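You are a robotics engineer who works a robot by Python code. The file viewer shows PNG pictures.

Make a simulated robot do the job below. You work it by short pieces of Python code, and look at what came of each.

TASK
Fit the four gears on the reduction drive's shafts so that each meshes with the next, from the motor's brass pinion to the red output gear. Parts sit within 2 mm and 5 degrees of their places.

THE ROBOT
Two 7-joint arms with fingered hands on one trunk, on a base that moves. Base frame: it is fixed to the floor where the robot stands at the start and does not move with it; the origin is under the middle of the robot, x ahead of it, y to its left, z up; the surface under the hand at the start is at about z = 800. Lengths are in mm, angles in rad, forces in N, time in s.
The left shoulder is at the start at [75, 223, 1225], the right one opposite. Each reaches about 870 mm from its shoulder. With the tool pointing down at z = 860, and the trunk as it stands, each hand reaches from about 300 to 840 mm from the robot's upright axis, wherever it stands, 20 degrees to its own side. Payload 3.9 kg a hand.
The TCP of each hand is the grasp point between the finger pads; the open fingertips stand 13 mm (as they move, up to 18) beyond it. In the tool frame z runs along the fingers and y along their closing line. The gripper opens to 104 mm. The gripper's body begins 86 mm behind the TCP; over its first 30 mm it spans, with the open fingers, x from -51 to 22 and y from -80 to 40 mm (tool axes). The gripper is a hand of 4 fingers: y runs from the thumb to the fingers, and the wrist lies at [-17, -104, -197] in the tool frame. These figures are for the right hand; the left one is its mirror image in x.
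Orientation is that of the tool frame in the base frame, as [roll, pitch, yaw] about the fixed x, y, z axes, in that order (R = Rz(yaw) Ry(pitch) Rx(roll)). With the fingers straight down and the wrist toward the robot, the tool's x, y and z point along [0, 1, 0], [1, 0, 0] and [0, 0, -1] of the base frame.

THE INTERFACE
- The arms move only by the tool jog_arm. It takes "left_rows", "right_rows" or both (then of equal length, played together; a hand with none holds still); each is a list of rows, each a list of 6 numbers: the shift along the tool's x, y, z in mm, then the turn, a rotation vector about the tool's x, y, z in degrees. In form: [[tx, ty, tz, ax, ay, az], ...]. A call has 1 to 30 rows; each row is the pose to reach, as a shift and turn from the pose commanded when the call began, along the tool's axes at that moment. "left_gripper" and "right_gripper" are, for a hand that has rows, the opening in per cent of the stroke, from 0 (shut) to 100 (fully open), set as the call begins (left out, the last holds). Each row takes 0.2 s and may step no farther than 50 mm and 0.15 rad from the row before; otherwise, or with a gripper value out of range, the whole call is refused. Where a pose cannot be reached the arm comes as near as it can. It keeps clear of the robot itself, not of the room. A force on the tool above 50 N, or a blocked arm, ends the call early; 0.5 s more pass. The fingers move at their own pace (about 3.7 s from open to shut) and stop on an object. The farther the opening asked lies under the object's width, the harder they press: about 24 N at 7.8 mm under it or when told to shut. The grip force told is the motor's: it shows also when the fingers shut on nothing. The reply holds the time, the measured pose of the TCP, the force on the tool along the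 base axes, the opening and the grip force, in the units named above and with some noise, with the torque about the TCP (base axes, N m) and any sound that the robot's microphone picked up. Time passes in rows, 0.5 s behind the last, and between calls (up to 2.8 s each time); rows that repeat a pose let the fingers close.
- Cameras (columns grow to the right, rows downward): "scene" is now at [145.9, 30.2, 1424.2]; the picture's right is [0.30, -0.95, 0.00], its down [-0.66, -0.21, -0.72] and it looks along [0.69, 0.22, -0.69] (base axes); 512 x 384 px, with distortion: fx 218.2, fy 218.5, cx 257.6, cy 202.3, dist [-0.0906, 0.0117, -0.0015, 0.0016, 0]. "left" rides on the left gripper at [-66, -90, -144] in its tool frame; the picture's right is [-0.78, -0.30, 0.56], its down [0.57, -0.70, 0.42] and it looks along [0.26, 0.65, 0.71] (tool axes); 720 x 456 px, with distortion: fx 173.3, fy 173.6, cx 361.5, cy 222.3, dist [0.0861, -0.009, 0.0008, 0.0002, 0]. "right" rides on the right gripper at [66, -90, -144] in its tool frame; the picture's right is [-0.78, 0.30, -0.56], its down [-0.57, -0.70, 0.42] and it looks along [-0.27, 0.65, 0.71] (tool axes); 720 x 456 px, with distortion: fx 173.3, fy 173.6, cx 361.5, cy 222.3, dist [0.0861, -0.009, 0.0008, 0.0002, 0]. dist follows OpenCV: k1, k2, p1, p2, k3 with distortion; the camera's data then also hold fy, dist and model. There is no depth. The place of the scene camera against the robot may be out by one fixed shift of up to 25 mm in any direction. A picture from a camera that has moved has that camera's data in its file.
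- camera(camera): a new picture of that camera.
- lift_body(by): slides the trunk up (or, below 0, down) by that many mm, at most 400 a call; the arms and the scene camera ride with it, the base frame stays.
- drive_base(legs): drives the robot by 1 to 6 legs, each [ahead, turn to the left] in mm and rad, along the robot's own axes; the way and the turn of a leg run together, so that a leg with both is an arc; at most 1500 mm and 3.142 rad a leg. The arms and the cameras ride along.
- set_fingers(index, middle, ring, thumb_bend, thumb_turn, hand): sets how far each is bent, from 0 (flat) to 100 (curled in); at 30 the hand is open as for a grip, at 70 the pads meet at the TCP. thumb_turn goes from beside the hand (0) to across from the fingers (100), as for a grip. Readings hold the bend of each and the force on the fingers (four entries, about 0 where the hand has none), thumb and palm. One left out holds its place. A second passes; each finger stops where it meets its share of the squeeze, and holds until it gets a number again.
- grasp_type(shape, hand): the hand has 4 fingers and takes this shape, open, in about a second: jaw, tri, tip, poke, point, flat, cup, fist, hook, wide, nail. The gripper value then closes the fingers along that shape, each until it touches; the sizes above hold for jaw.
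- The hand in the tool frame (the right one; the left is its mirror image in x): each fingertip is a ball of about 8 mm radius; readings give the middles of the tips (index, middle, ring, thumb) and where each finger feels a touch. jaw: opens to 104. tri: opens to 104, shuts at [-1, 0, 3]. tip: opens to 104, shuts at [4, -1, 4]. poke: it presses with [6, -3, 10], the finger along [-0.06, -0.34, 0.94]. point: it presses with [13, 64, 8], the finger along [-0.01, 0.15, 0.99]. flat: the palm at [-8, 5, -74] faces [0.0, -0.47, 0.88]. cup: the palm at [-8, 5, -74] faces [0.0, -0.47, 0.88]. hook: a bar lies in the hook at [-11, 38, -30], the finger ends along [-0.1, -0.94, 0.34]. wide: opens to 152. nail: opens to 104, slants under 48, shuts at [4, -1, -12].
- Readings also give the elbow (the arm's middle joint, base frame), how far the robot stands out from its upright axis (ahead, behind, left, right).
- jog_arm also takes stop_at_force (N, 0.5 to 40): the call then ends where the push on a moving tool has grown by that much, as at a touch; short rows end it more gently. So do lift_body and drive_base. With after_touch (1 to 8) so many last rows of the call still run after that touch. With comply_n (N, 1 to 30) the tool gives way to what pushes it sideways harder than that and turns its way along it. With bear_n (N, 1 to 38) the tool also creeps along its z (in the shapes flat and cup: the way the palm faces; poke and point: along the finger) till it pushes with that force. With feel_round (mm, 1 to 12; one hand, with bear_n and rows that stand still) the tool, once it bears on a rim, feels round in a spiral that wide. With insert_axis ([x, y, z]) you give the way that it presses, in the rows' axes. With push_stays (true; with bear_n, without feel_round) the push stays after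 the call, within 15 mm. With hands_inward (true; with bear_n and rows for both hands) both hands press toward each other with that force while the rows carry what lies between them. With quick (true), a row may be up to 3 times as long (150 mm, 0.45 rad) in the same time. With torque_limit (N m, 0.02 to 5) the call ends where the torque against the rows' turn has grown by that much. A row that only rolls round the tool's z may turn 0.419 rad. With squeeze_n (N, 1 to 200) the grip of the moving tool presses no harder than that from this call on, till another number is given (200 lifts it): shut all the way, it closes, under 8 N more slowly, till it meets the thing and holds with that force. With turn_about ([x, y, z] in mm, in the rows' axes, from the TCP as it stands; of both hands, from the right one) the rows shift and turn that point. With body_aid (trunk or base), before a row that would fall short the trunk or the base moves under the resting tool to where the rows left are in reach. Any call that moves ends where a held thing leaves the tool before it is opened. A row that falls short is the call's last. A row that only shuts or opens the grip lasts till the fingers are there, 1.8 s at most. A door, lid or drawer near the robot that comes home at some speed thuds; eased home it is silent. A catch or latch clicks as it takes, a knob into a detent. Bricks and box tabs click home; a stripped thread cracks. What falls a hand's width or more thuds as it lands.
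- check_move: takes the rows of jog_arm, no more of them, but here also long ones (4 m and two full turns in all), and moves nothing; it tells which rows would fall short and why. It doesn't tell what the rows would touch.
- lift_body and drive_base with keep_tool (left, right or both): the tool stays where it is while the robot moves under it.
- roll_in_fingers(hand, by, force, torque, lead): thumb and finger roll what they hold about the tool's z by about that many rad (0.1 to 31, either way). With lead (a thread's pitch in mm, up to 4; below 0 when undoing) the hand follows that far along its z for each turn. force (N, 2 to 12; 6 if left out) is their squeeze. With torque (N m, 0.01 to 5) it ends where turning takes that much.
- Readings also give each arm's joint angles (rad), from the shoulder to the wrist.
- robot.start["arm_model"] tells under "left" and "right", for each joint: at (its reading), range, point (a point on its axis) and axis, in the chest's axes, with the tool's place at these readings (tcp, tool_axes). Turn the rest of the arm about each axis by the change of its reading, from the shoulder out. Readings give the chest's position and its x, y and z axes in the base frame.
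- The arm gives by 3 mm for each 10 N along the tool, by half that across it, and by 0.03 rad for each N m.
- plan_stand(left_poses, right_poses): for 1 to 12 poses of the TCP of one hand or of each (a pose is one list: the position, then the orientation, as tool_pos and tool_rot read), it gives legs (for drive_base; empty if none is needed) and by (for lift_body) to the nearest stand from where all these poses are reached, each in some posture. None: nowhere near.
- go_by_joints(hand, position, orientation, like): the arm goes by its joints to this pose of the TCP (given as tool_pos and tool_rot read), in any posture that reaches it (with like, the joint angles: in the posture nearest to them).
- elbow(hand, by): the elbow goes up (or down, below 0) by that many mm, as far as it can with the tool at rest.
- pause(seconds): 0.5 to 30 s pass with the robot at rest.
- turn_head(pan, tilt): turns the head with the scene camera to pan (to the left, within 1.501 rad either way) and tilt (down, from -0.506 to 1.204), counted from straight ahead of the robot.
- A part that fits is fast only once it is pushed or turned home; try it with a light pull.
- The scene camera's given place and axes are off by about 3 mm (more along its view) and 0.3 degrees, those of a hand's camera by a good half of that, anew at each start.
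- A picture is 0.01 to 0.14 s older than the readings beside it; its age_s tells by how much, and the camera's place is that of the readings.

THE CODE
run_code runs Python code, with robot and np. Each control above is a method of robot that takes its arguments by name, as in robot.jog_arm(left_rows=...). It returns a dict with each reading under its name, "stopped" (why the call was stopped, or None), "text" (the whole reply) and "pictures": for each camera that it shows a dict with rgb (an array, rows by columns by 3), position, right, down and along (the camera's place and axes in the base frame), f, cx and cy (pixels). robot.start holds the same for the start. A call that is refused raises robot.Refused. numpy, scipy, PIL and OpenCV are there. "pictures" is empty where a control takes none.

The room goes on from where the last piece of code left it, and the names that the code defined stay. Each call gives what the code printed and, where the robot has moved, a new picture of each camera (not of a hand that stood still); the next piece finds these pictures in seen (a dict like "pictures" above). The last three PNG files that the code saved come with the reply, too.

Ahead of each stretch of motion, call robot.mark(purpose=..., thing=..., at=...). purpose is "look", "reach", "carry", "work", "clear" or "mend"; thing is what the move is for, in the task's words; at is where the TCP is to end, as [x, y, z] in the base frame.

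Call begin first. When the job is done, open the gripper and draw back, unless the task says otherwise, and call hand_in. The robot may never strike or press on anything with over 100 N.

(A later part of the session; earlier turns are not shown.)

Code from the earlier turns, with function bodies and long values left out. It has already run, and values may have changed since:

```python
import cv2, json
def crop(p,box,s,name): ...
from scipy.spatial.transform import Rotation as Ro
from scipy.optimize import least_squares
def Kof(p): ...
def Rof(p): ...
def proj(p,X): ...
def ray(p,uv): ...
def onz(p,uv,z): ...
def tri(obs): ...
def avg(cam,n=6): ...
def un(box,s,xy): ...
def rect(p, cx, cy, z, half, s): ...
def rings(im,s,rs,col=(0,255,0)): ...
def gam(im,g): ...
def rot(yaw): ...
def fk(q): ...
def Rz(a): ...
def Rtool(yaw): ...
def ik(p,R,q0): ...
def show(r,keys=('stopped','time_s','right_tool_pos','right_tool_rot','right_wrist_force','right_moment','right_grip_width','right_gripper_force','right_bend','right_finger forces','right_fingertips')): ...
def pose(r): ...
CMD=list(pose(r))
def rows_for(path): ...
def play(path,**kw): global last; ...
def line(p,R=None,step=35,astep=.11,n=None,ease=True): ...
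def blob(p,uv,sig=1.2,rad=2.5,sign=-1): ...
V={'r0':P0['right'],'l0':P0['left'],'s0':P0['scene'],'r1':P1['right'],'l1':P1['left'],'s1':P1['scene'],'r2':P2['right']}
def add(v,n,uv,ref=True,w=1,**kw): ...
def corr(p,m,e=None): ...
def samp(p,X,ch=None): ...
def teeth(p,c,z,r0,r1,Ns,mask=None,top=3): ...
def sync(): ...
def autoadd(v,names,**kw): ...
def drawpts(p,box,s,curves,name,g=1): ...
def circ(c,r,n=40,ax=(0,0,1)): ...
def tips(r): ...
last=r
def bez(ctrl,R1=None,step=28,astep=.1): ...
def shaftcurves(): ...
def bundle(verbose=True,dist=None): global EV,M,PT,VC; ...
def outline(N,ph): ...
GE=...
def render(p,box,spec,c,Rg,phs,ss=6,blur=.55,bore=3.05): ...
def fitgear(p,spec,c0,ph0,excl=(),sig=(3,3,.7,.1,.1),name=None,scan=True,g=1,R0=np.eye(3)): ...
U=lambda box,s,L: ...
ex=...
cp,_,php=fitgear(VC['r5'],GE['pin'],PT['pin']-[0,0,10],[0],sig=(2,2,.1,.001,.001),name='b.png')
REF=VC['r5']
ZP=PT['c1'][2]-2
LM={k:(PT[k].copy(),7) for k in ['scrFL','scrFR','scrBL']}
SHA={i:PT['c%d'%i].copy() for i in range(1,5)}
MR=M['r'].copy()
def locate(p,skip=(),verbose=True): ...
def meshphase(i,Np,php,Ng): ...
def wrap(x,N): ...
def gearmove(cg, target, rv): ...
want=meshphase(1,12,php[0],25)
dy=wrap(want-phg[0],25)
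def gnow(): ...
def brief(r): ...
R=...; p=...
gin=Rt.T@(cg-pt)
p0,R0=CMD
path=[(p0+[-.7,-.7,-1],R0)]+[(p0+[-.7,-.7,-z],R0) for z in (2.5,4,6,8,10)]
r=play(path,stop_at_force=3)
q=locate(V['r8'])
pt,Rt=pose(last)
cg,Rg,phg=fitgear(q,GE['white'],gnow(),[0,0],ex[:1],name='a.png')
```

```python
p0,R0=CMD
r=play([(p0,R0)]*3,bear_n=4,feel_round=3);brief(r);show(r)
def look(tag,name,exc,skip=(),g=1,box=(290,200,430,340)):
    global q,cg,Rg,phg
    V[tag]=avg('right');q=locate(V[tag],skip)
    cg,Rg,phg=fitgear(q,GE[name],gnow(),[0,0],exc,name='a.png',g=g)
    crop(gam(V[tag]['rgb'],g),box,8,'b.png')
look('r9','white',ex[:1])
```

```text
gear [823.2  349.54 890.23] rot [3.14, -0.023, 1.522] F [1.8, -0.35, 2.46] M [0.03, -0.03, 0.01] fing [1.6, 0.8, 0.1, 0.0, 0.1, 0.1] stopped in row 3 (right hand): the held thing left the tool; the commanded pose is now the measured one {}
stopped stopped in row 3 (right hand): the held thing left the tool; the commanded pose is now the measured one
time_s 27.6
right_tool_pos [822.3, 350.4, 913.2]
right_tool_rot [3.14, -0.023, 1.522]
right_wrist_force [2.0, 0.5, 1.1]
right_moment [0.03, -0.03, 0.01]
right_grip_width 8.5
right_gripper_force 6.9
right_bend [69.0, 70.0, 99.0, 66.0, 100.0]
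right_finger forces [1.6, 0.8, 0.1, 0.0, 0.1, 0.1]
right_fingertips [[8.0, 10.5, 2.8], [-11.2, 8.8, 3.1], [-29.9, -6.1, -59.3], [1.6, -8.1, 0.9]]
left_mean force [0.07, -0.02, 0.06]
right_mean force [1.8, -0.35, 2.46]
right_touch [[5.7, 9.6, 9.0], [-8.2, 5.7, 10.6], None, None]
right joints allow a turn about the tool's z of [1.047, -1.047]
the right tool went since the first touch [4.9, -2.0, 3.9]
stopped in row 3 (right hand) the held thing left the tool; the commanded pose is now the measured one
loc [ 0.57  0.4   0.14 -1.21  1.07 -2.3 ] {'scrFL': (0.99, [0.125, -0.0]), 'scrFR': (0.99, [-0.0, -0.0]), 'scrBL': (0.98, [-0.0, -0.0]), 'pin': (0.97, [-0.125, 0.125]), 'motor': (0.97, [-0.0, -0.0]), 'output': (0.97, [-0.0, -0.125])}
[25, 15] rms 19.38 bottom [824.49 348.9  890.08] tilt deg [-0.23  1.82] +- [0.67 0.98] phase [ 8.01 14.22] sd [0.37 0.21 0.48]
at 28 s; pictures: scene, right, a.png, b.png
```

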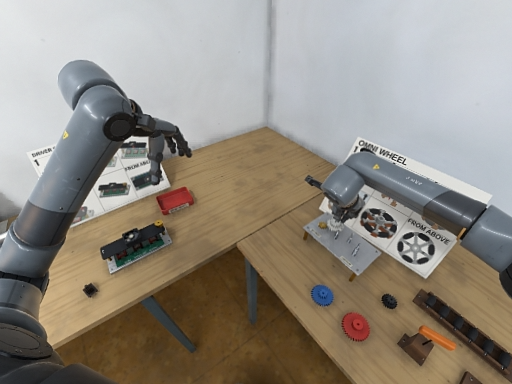

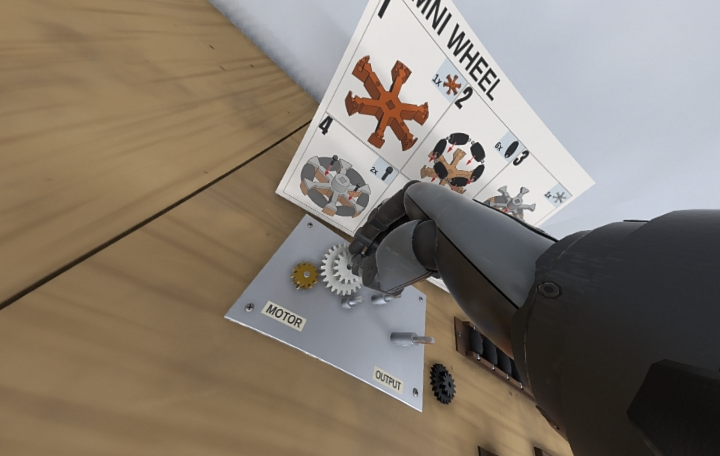

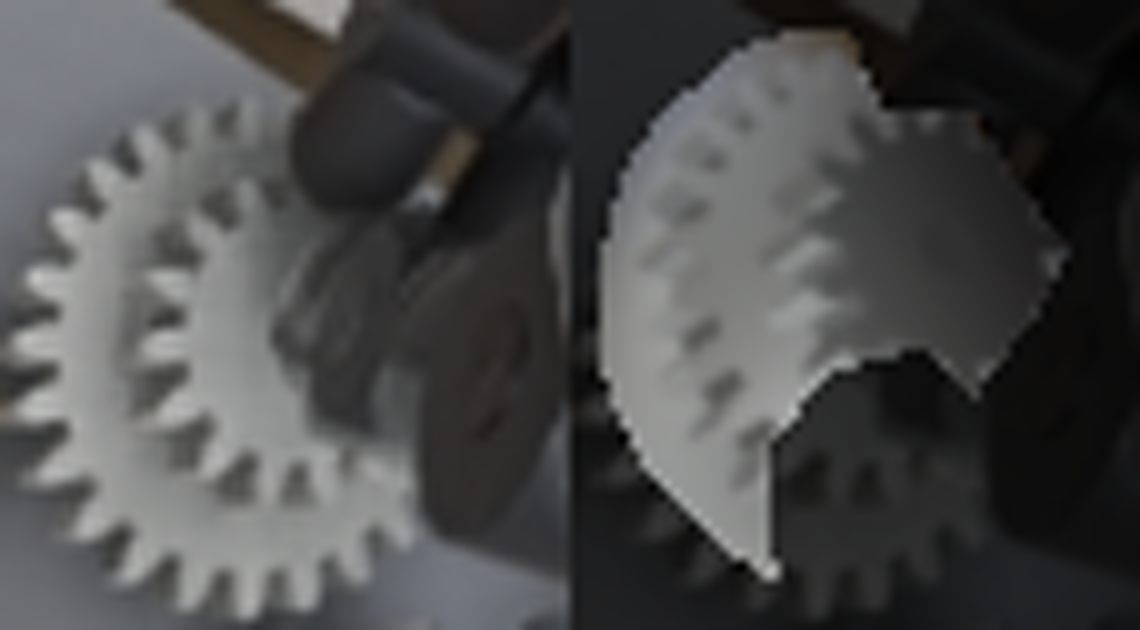

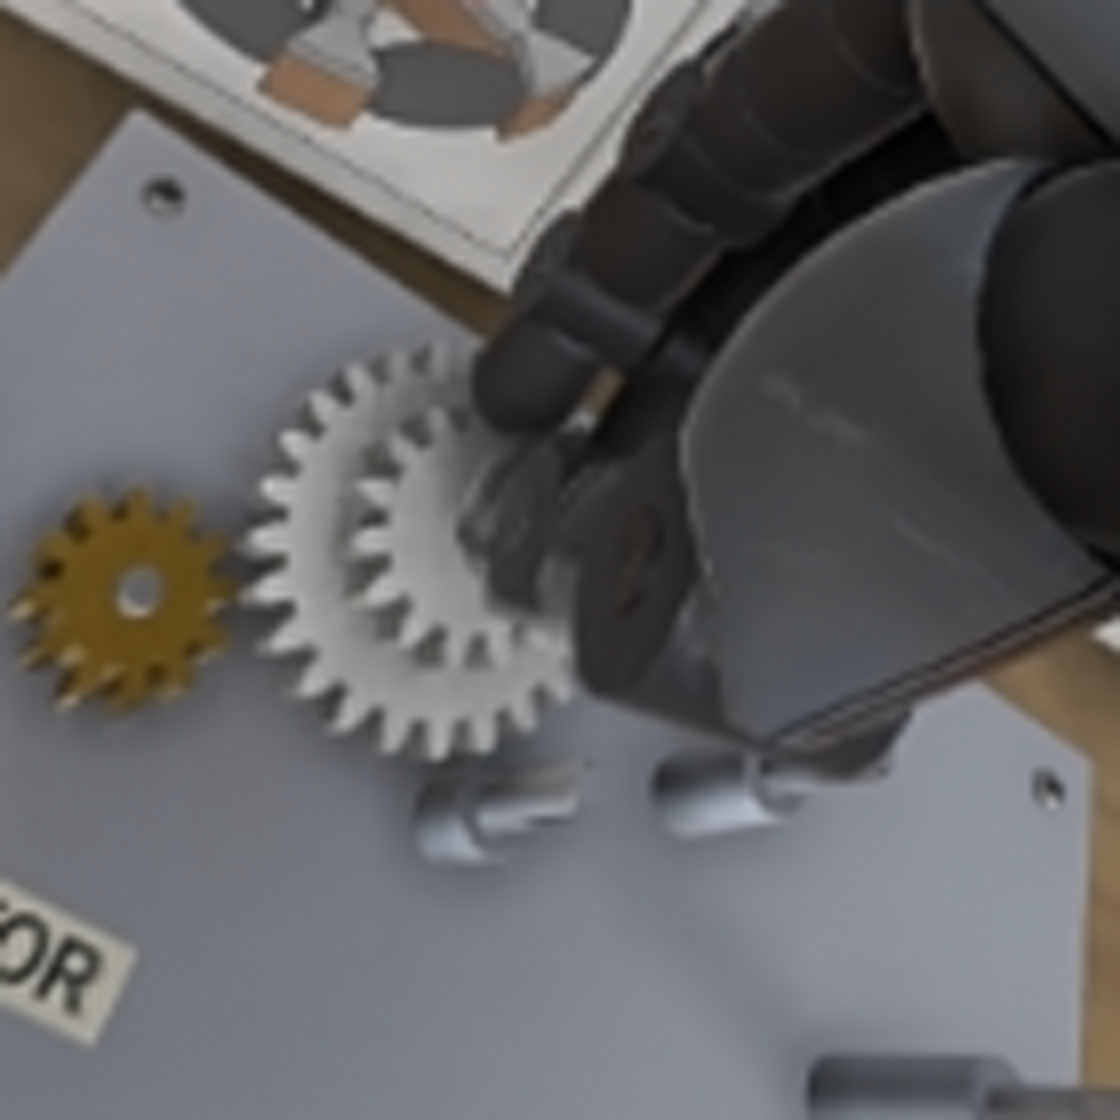

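```python
print(r['text'][r['text'].find('right_touch'):])
ex9=[U((290,200),8,[(455,330),(465,420),(490,440),(452,530),(500,610),(570,630),(580,700),(900,800),(900,200),(455,200)]),U((290,200),8,[(0,480),(230,500),(240,600),(230,720),(0,720)])]
for rv in [(0,.3),(0.15,.3),(.1,.45)]:
    R0=Ro.from_rotvec([*rv,0]).as_matrix()
    c9,R9,ph9=fitgear(q,GE['white'],[818.6,350.7,885],[0,0],ex9,sig=(4,4,4,.3,.3),R0=R0,name='a.png')
    print(R9[:,2],np.degrees(np.arccos(R9[2,2])))
V['l9']=avg('left');V['s9']=avg('scene')
cur=[(circ(c9,27,60,R9[:,2]),(255,0,0)),(circ(c9+8*R9[:,2],27,60,R9[:,2]),(0,255,0)),(circ(c9+18*R9[:,2],17,40,R9[:,2]),(0,255,0))]
_=drawpts(corr(V['l9'],M['l'],EV['l1']),(545,55,665,135),11,cur,'b.png')
crop(V['s9'],(310,190,370,250),16,'c.png')
print(tips(last))
```

```text
right_touch: [[5.7, 9.6, 9.0], [-8.2, 5.7, 10.6], -, -]
right_joint angles: [1.271, 0.621, -1.243, 1.251, -2.372, 1.407, -1.569]
right_elbow: [685.3, -0.6, 1187.5]
right joints allow a turn about the tool's z of: [1.047, -1.047]
the right tool went since the first touch: [4.9, -2.0, 3.9]
trunk travel left (down, up): [-678.0, 262.0]
robot x, y, heading: [218.3, 62.8, 0.561]
stands out: [708.0, 235.0, 546.0, 371.0]
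chest position: [219.3, 62.4, 1224.7]
chest axes: [[0.8464, 0.5325, -0.0005], [-0.5325, 0.8464, 0.0], [0.0004, 0.0003, 1.0]]
head pan, tilt: [0.305, 0.766]
stopped in row 3 (right hand): the held thing left the tool; the commanded pose is now the measured one
[25, 15] rms 21.35 bottom [819.14 350.58 884.59] tilt deg [-2.51 -1.51] +- [1.22 1.06] phase [ 3.31 14.01] sd [0.46 0.33 0.76]
[0.27 0.04 0.96] 15.874692208242262
[25, 15] rms 21.77 bottom [819.7  350.26 885.43] tilt deg [-4.6  -1.48] +- [1.1  0.98] phase [6.76 3.69] sd [0.45 0.33 0.8 ]
[ 0.27 -0.07  0.96] 16.196638718673512
[25, 15] rms 21.28 bottom [819.38 349.55 883.07] tilt deg [-0.4   0.19] +- [1.14 1.26] phase [6.23 4.82] sd [0.47 0.34 0.64]
[ 0.44 -0.09  0.89] 26.50939458526589
[[833.19 357.94 910.6 ]
 [830.55 338.86 909.86]
 [814.59 319.48 971.79]
 [814.29 352.41 912.32]]
at 32 s; pictures: a.png, b.png, c.png
```

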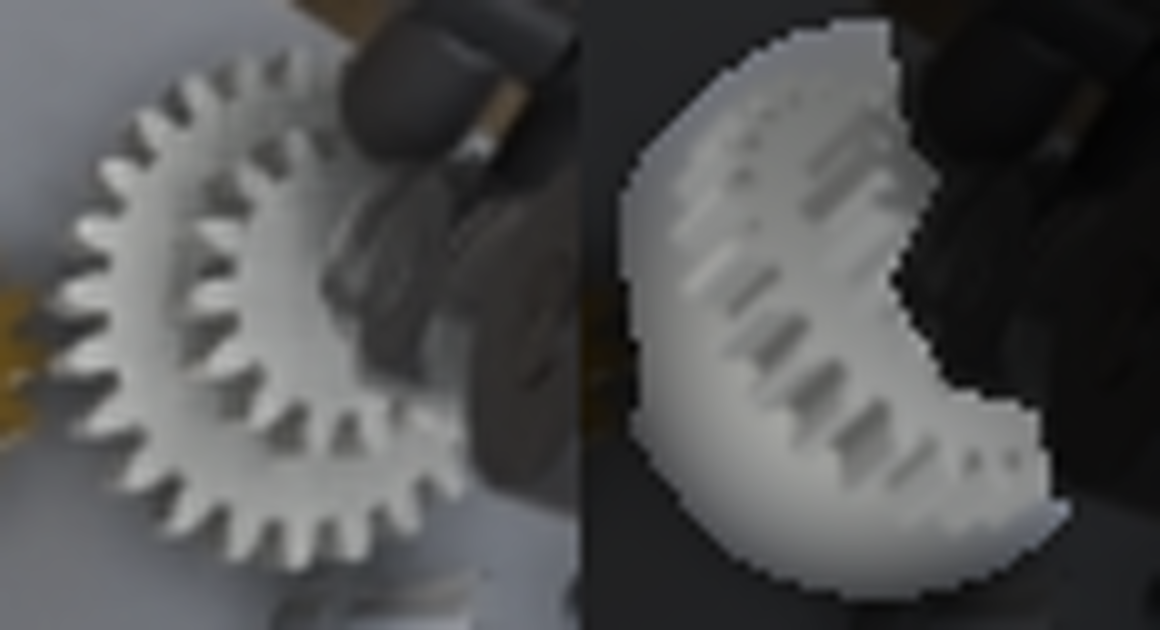

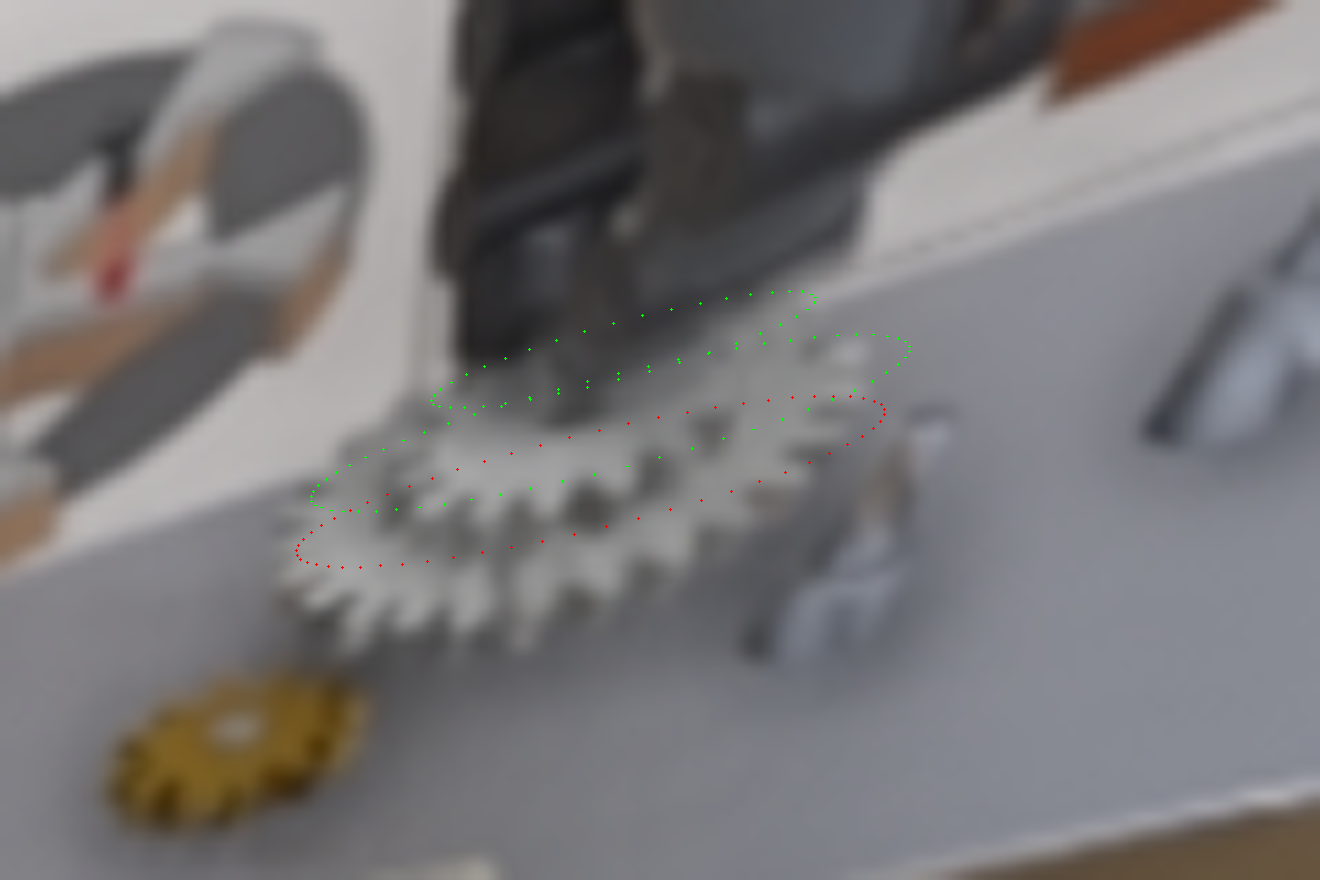

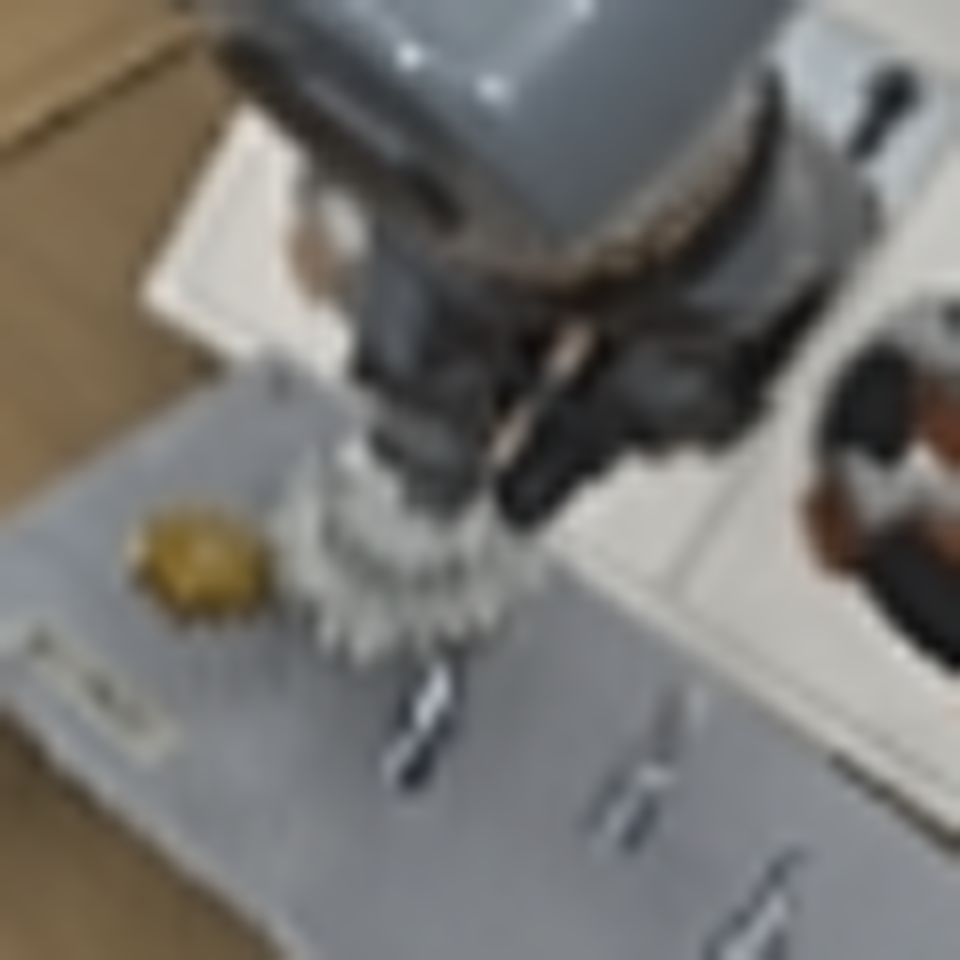

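```python
V['r9']=avg('right');q=locate(V['r9']);V['l9']=avg('left')
best=None
for rv,z in [((0,-.15),882),((-.1,-.2),883),((-.1,-.1),880),((0,0),876)]:
    R0=Ro.from_rotvec([*rv,0]).as_matrix()
    c9,R9,ph9=fitgear(q,GE['white'],[818.6,350.7,z],[0,0],ex9,sig=(4,4,4,.3,.3),R0=R0,name='a.png' if best is None else None)
    print(R9[:,2],np.degrees(np.arccos(R9[2,2])))
    if best is None: best=(c9,R9,ph9)
c9,R9,ph9=best
cur=[(circ(c9,27,60,R9[:,2]),(255,0,0)),(circ(c9+8*R9[:,2],27,60,R9[:,2]),(0,255,0)),(circ(c9+18*R9[:,2],17,40,R9[:,2]),(0,255,0))]
_=drawpts(corr(V['l9'],M['l'],EV['l1']),(545,55,665,135),11,cur,'b.png')
crop(V['r9'],(290,200,430,340),8,'c.png')
```

```text
loc [ 1.13  1.19  1.13 -0.38  0.51 -2.53] {'scrFL': (0.99, [-0.0, -0.0]), 'scrFR': (0.99, [-0.0, -0.0]), 'scrBL': (0.98, [-0.0, -0.0]), 'pin': (0.95, [-0.125, 0.125]), 'motor': (0.97, [-0.0, -0.0]), 'output': (0.96, [0.125, -0.125])}
[25, 15] rms 9.02 bottom [819.31 350.66 882.73] tilt deg [-4.26  0.44] +- [0.18 0.21] phase [ 8.44 18.05] sd [0.07 0.06 0.15]
[-0.14  0.07  0.99] 9.19436738379351
[25, 15] rms 9.12 bottom [819.3  350.8  883.02] tilt deg [1.7  2.77] +- [0.19 0.22] phase [ 8.97 18.43] sd [0.08 0.07 0.14]
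[-0.15  0.07  0.99] 9.573333684310617
[25, 15] rms 9.34 bottom [819.34 350.41 882.57] tilt deg [ 0.72 -2.26] +- [0.23 0.21] phase [ 8.57 18.46] sd [0.09 0.08 0.15]
[-0.14  0.09  0.99] 9.43087539971824
[25, 15] rms 9.35 bottom [819.88 350.19 881.39] tilt deg [-4.18 -8.05] +- [0.19 0.21] phase [ 8.76 18.26] sd [0.08 0.07 0.15]
[-0.14  0.07  0.99] 9.068352244670539
at 32 s; pictures: a.png, b.png, c.png
```

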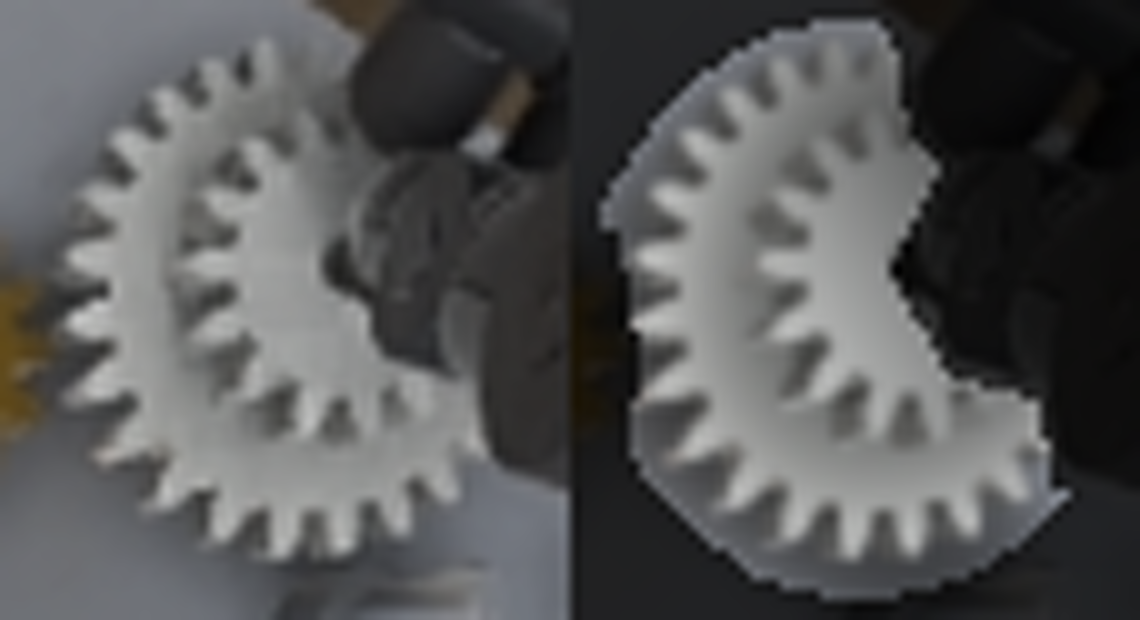

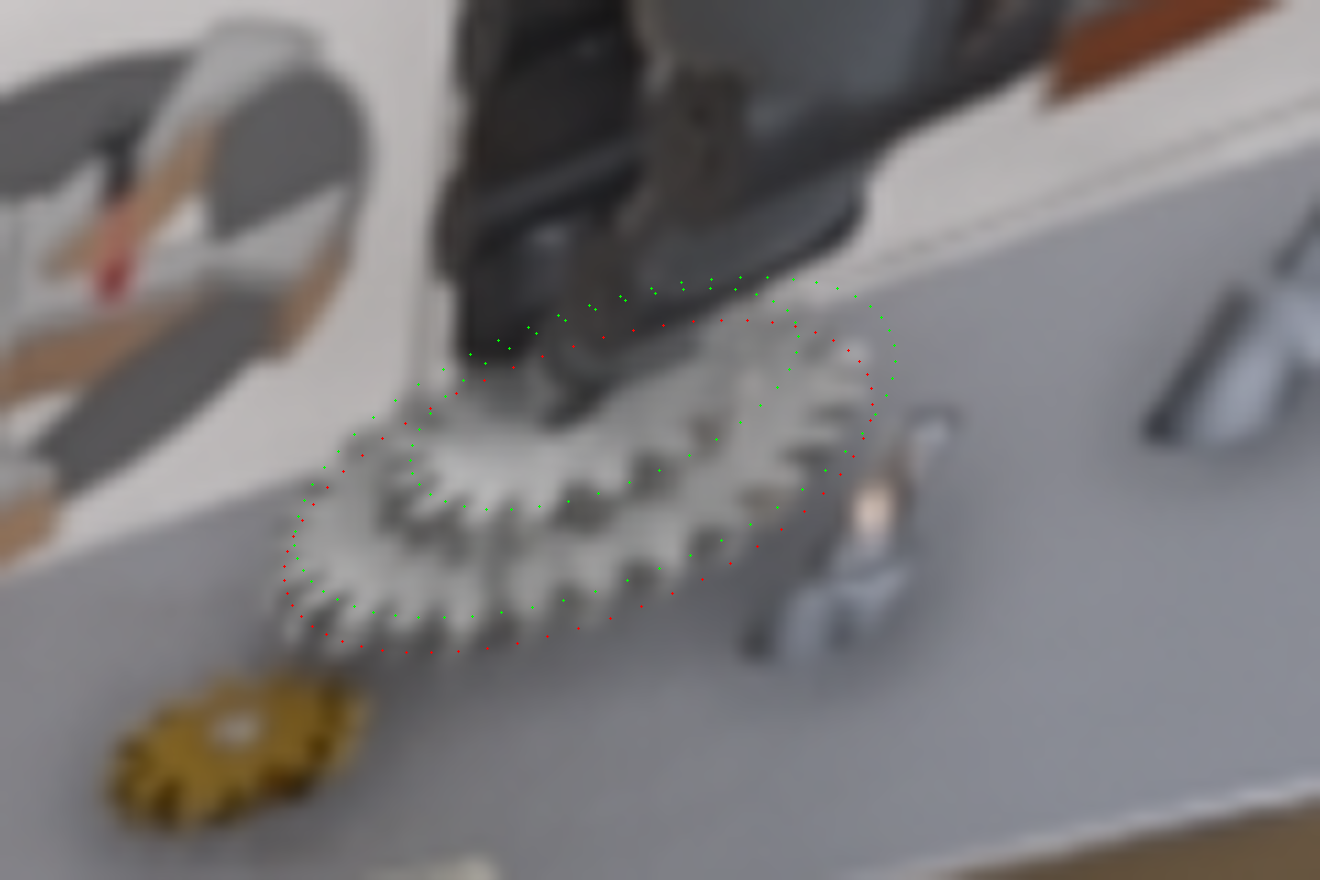

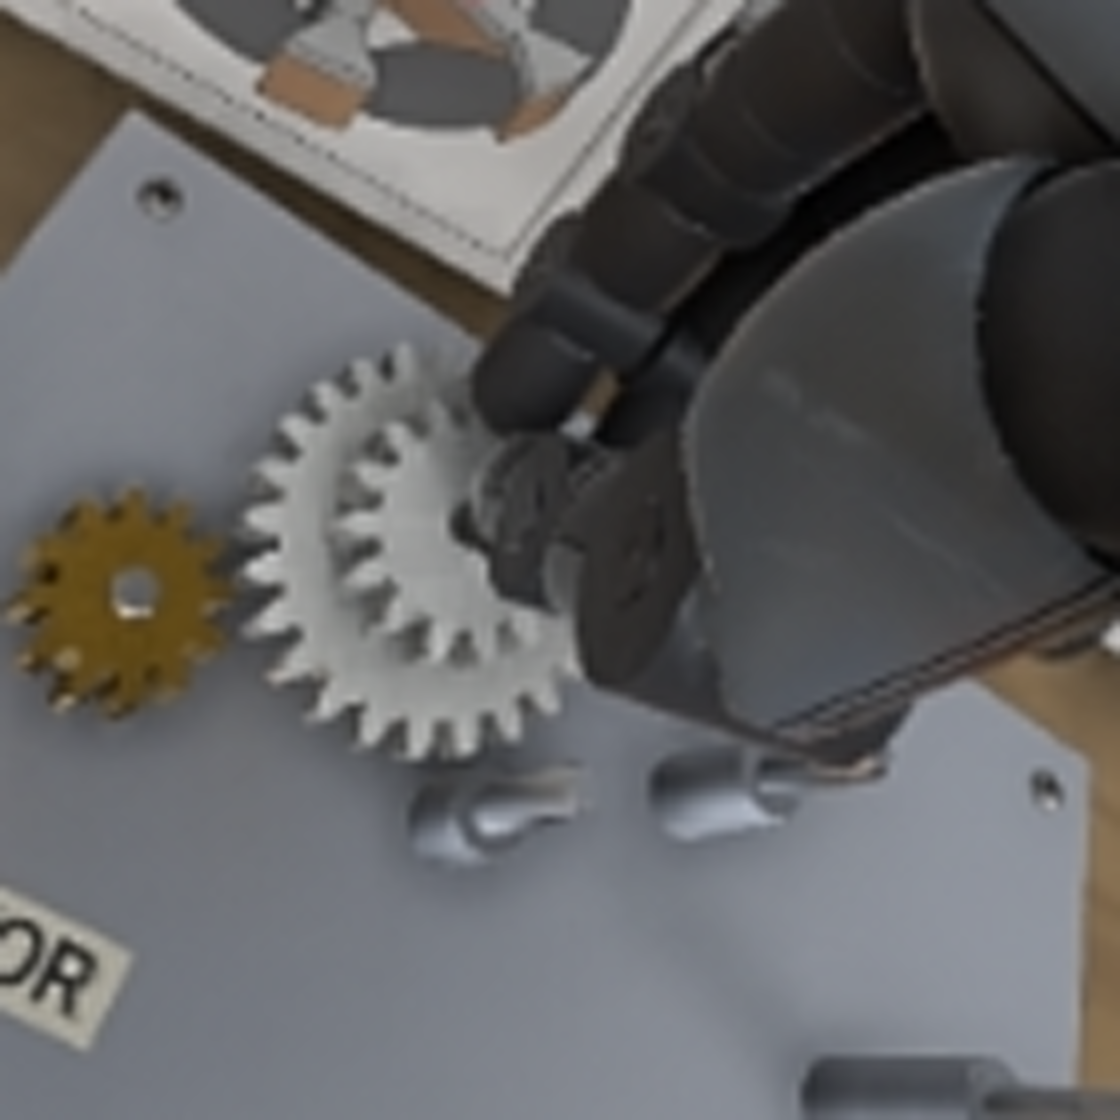

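```python
robot.mark(purpose='mend',thing='white gear',at=[825,349,909])
sync();p0,R0=CMD
r=play(line(p0+[2.6,-1.3,-4],R0,n=5,ease=False),stop_at_force=5);show(r)
V['r10']=avg('right');q=locate(V['r10']);V['l10']=avg('left')
crop(V['r10'],(290,200,430,340),8,'a.png');crop(V['l10'],(545,55,665,135),11,'b.png')
```

```text
stopped None
time_s 33.5
right_tool_pos [825.7, 347.7, 909.0]
right_tool_rot [3.139, -0.024, 1.52]
right_wrist_force [2.7, -0.5, 3.0]
right_moment [0.0, -0.02, 0.01]
right_grip_width 5.9
right_gripper_force 9.9
right_bend [70.0, 71.0, 100.0, 74.0, 100.0]
right_finger forces [3.6, 1.7, 0.0, 0.0, 0.1, 0.1]
right_fingertips [[8.4, 8.6, 2.6], [-11.2, 6.5, 1.6], [-30.2, -4.3, -64.4], [0.6, -4.0, 0.3]]
right_touch [[5.4, 7.5, 7.7], [-8.3, 3.5, 9.3], None, None]
right joints allow a turn about the tool's z of [1.047, -1.047]
loc [ 1.39  0.34  0.55 -1.75  0.83 -1.25] {'scrFL': (0.99, [-0.0, -0.0]), 'scrFR': (0.99, [-0.0, -0.0]), 'scrBL': (0.96, [-0.0, -0.0]), 'pin': (0.96, [-0.125, 0.125]), 'motor': (0.97, [-0.0, -0.0]), 'output': (0.97, [0.125, -0.125])}
at 33 s; pictures: scene, right, a.png, b.png
```

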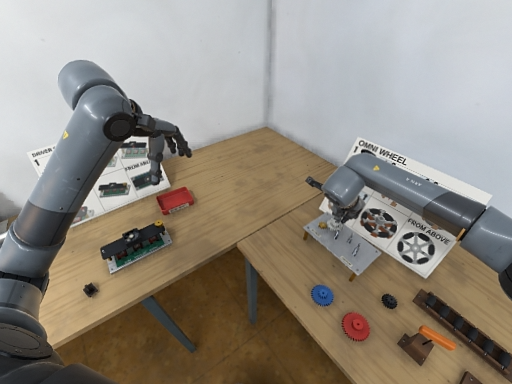

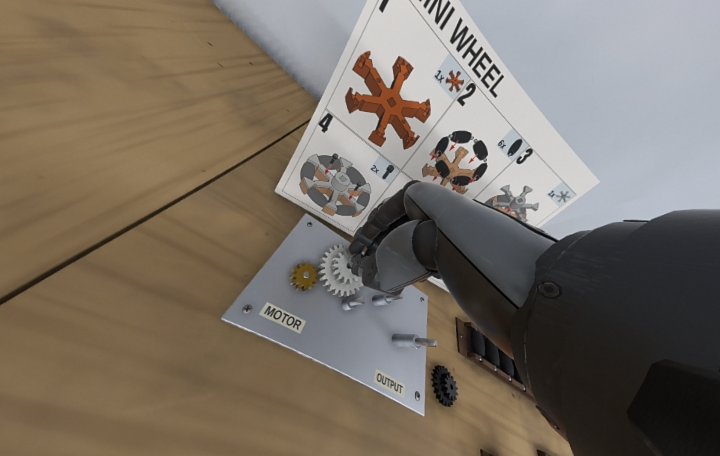

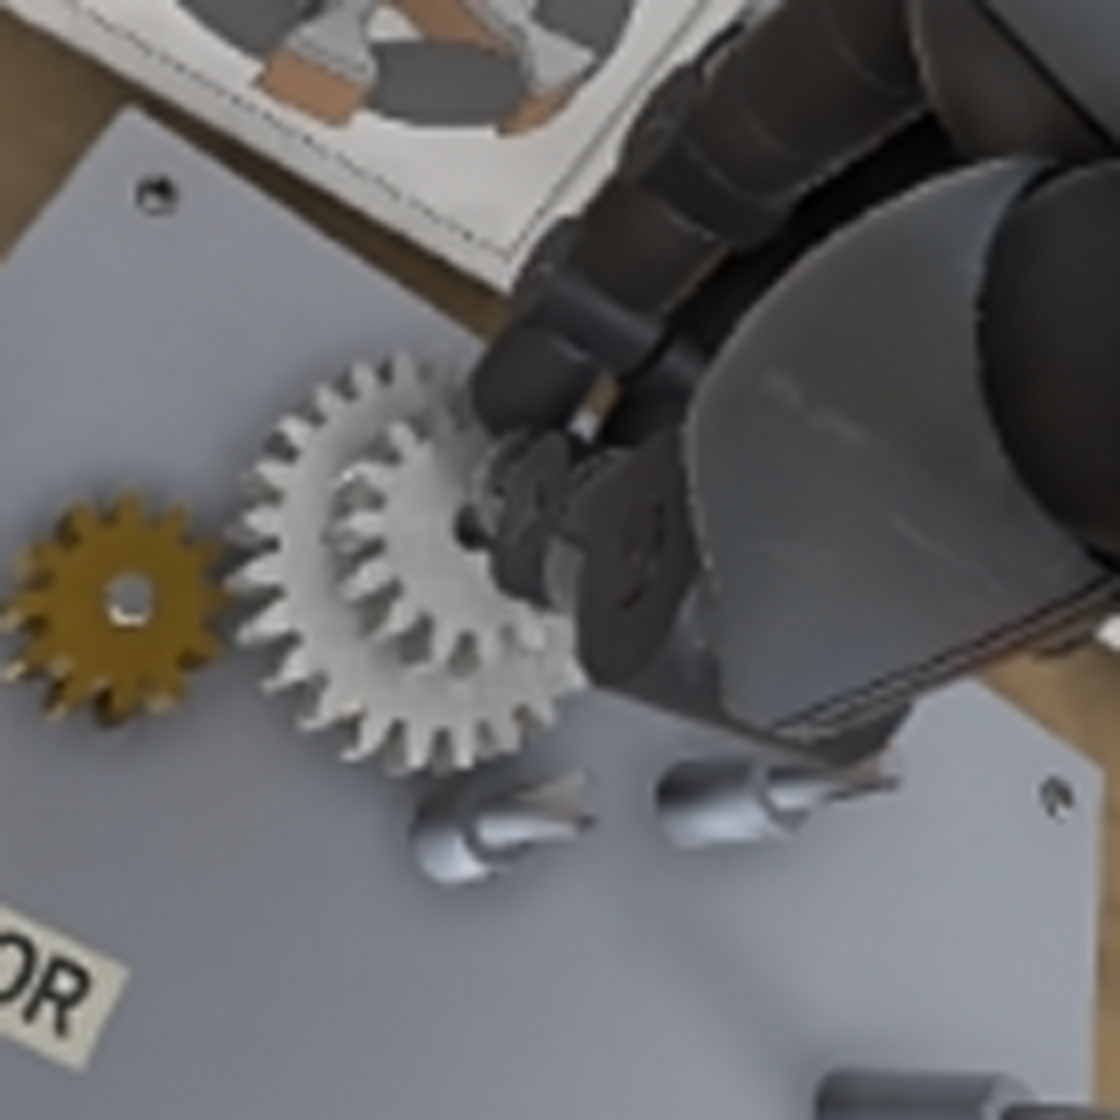

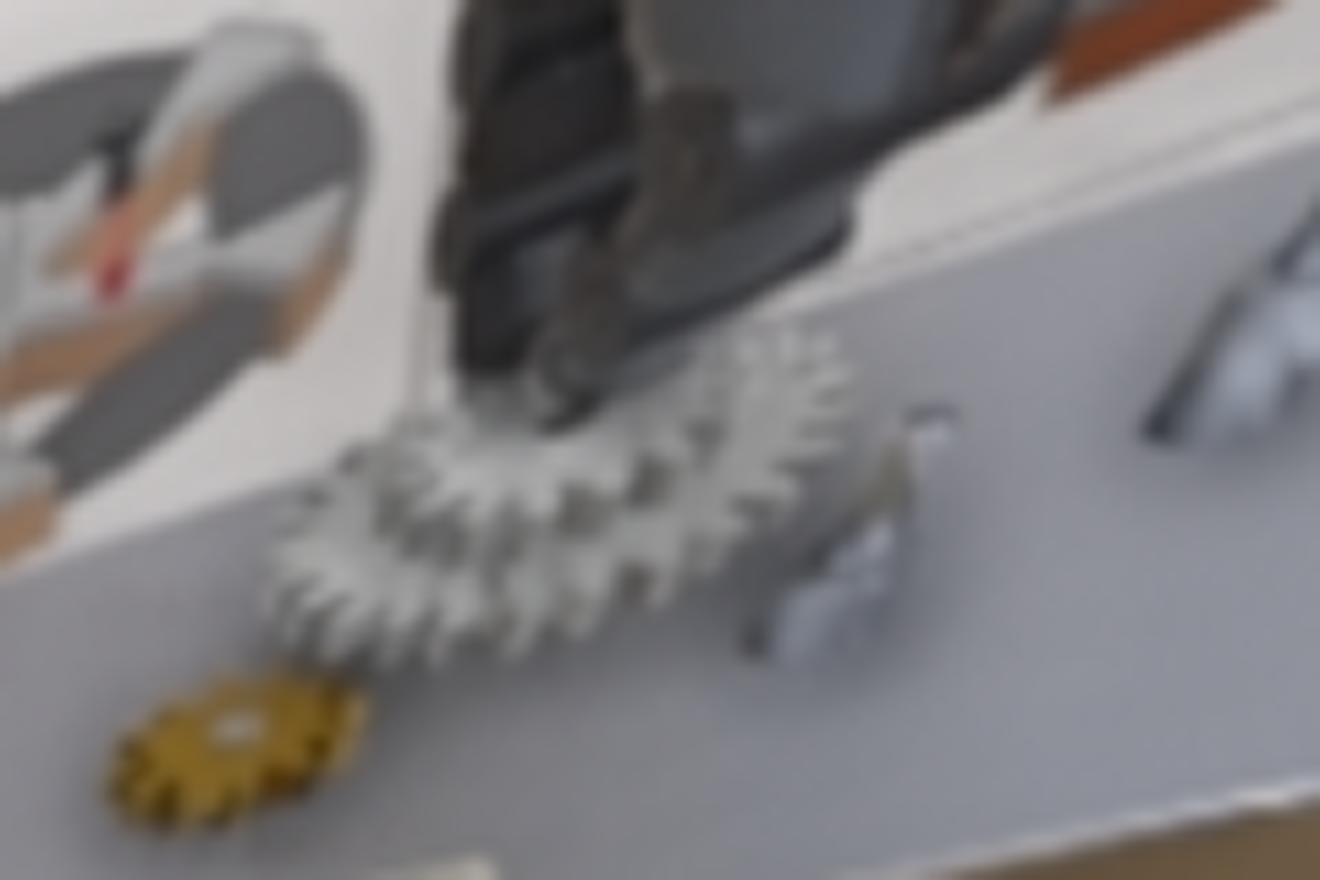

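```python
V['r10']=avg('right');q=locate(V['r10'],verbose=False)
c9,R9,ph9=fitgear(q,GE['white'],[818.6,350.7,880],[0,0],ex9,sig=(4,4,4,.3,.3),name='a.png')
print(R9[:,2],np.degrees(np.arccos(R9[2,2])))
```

```text
[25, 15] rms 9.78 bottom [819.27 350.71 880.31] tilt deg [-2.05 -4.15] +- [0.28 0.3 ] phase [ 7.83 17.21] sd [0.09 0.1  0.18]
[-0.07  0.04  1.  ] 4.626381762393869
at 33 s; pictures: a.png
```

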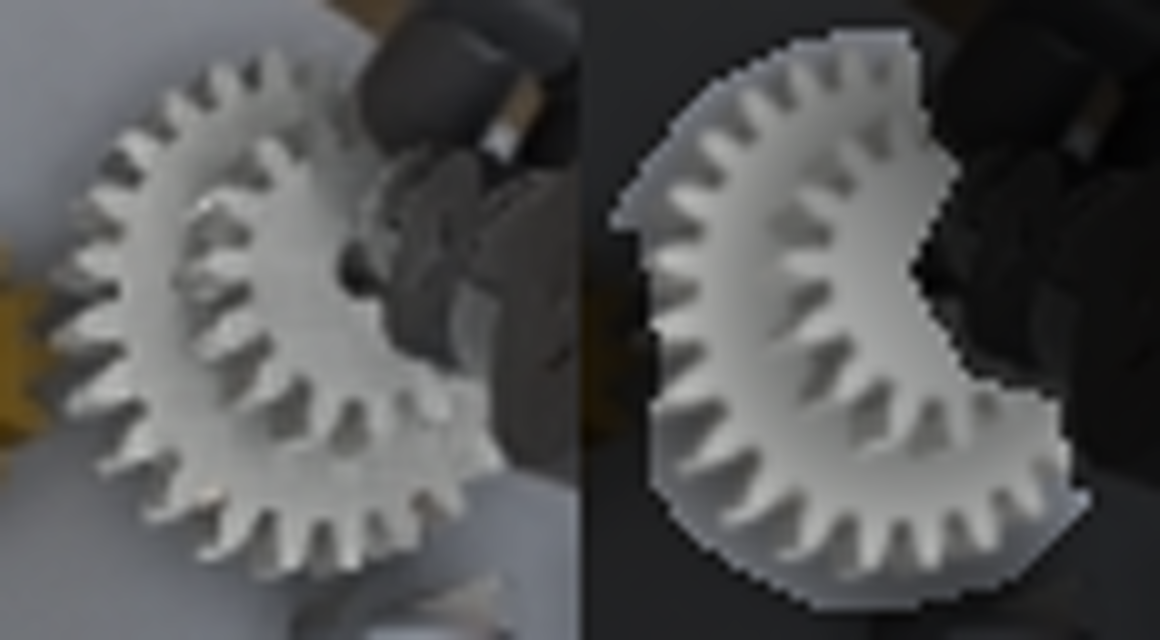

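```python
p0,R0=CMD
r=play([(p0+[0,0,.5],R0),(p0+[0,0,1],R0),(p0+[-3,2,1],R0),(p0+[-6.5,3.5,1],R0)],right_gripper=44);show(r)
V['r11']=avg('right');q=locate(V['r11']);V['l11']=avg('left')
crop(V['r11'],(290,200,430,340),8,'a.png');crop(V['l11'],(545,55,665,135),11,'b.png')
```

```text
stopped None
time_s 35.6
right_tool_pos [818.8, 352.2, 909.4]
right_tool_rot [3.14, -0.024, 1.522]
right_wrist_force [-1.1, 0.7, -0.5]
right_moment [-0.03, -0.02, 0.03]
right_grip_width 45.5
right_gripper_force 0.0
right_bend [52.0, 52.0, 95.0, 53.0, 100.0]
right_finger forces [0.0, 0.1, 0.0, 0.0, 0.0, 0.0]
right_fingertips [[10.4, 30.7, 4.1], [-10.5, 30.6, 4.2], [-29.3, -7.1, -53.6], [0.3, -30.9, 2.8]]
right joints allow a turn about the tool's z of [1.047, -1.047]
loc [ 1.    0.03  0.17  0.27 -0.37 -1.92] {'scrFL': (0.99, [-0.0, -0.0]), 'scrFR': (0.98, [-0.0, -0.0]), 'scrBL': (0.97, [0.125, -0.0]), 'pin': (0.96, [-0.125, 0.25]), 'motor': (0.97, [-0.0, -0.0]), 'output': (0.97, [-0.0, -0.125])}
at 36 s; pictures: scene, right, a.png, b.png
```

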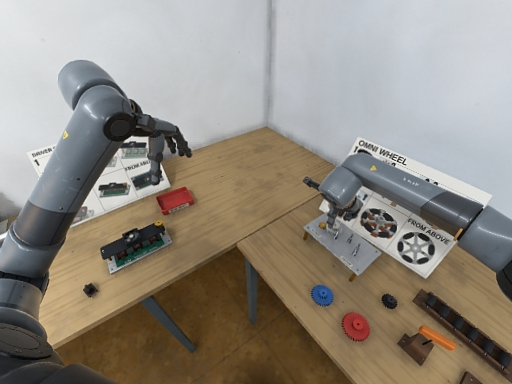

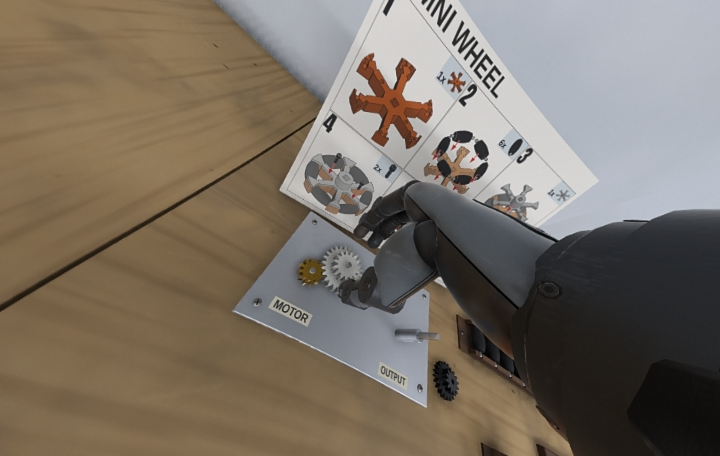

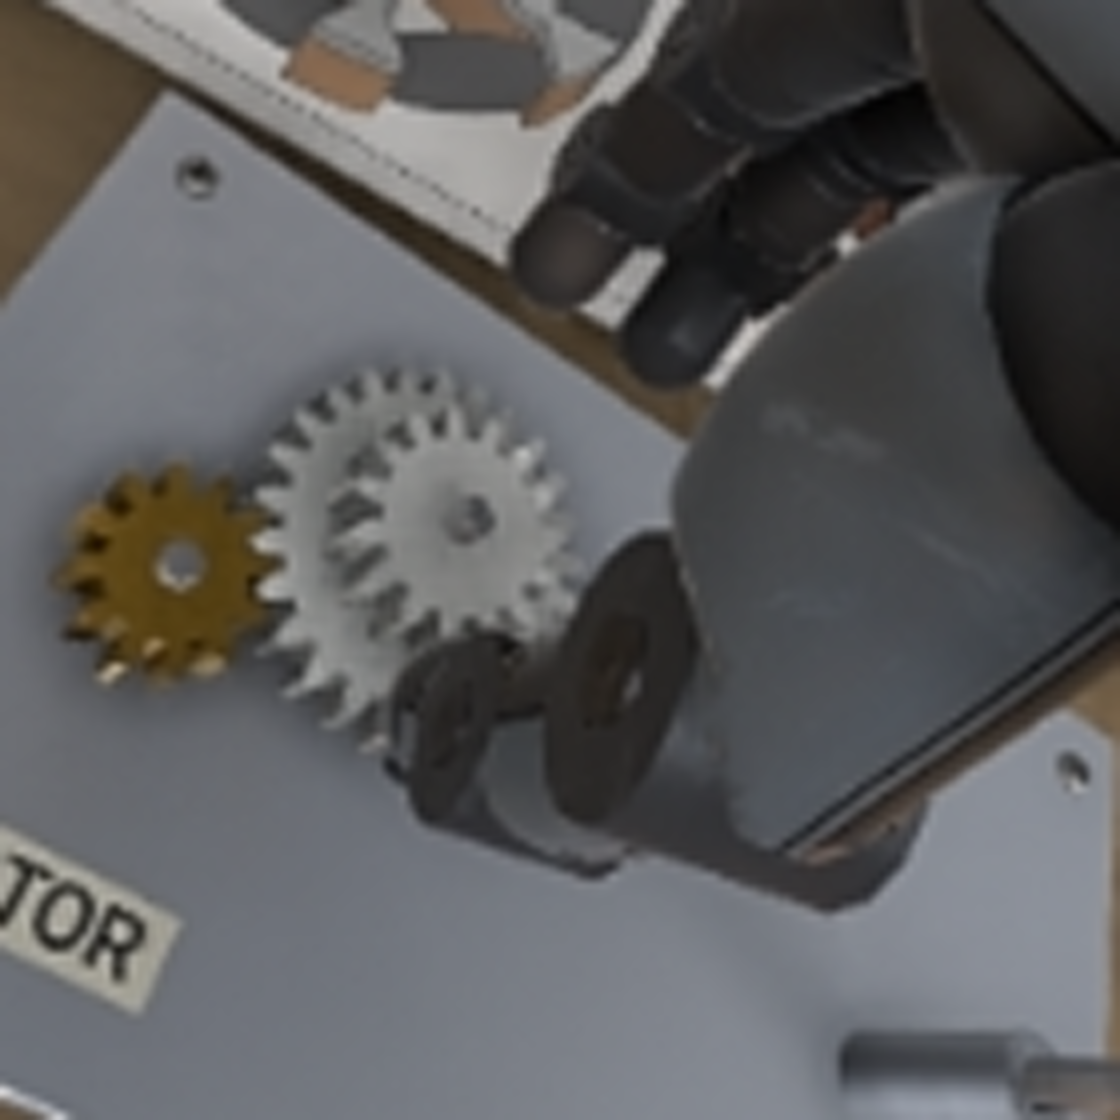

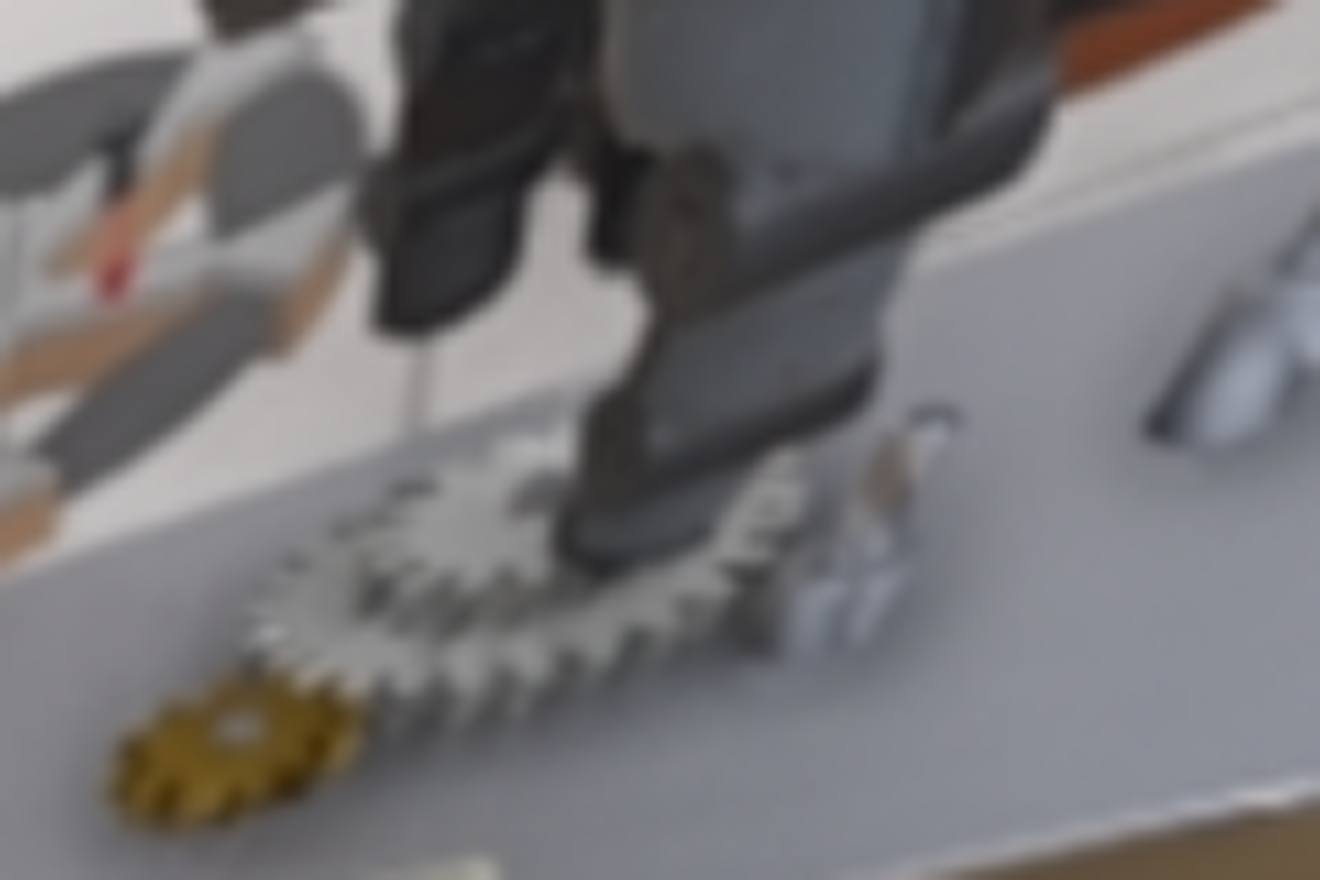

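```python
B=(290,200)
ex11=[U(B,8,[(375,780),(385,680),(430,630),(500,620),(540,650),(580,590),(620,530),(900,500),(900,900)]),U(B,8,[(0,440),(240,470),(250,620),(230,720),(0,720)])]
for z in (864,868,872):
    c9,R9,ph9=fitgear(q,GE['white'],[818.6,350.7,z],[0,0],ex11,sig=(4,4,4,.3,.3),name='a.png')
cp,_,php=fitgear(q,GE['pin'],SHA[0],[0],[U(B,8,[(245,440),(245,700),(400,700),(400,440)])],sig=(2,2,.1,.001,.001),name='b.png')
```

```text
[25, 15] rms 9.01 bottom [818.65 350.84 865.36] tilt deg [-0.23  0.07] +- [0.3  0.25] phase [1.23 1.23] sd [0.12 0.09 0.21]
[25, 15] rms 8.85 bottom [818.48 350.93 865.72] tilt deg [-0.31  0.01] +- [0.26 0.27] phase [1.16 1.13] sd [0.11 0.09 0.2 ]
[25, 15] rms 13.52 bottom [816.48 350.65 869.87] tilt deg [2.39 5.11] +- [0.47 0.5 ] phase [ 5.5  11.29] sd [0.24 0.16 0.36]
[12] rms 9.90 bottom [799.79 382.14 863.79] tilt deg [-0.01  0.  ] +- [0.06 0.06] phase [25.01] sd [0.11 0.1  0.1 ]
at 36 s; pictures: a.png, b.png
```

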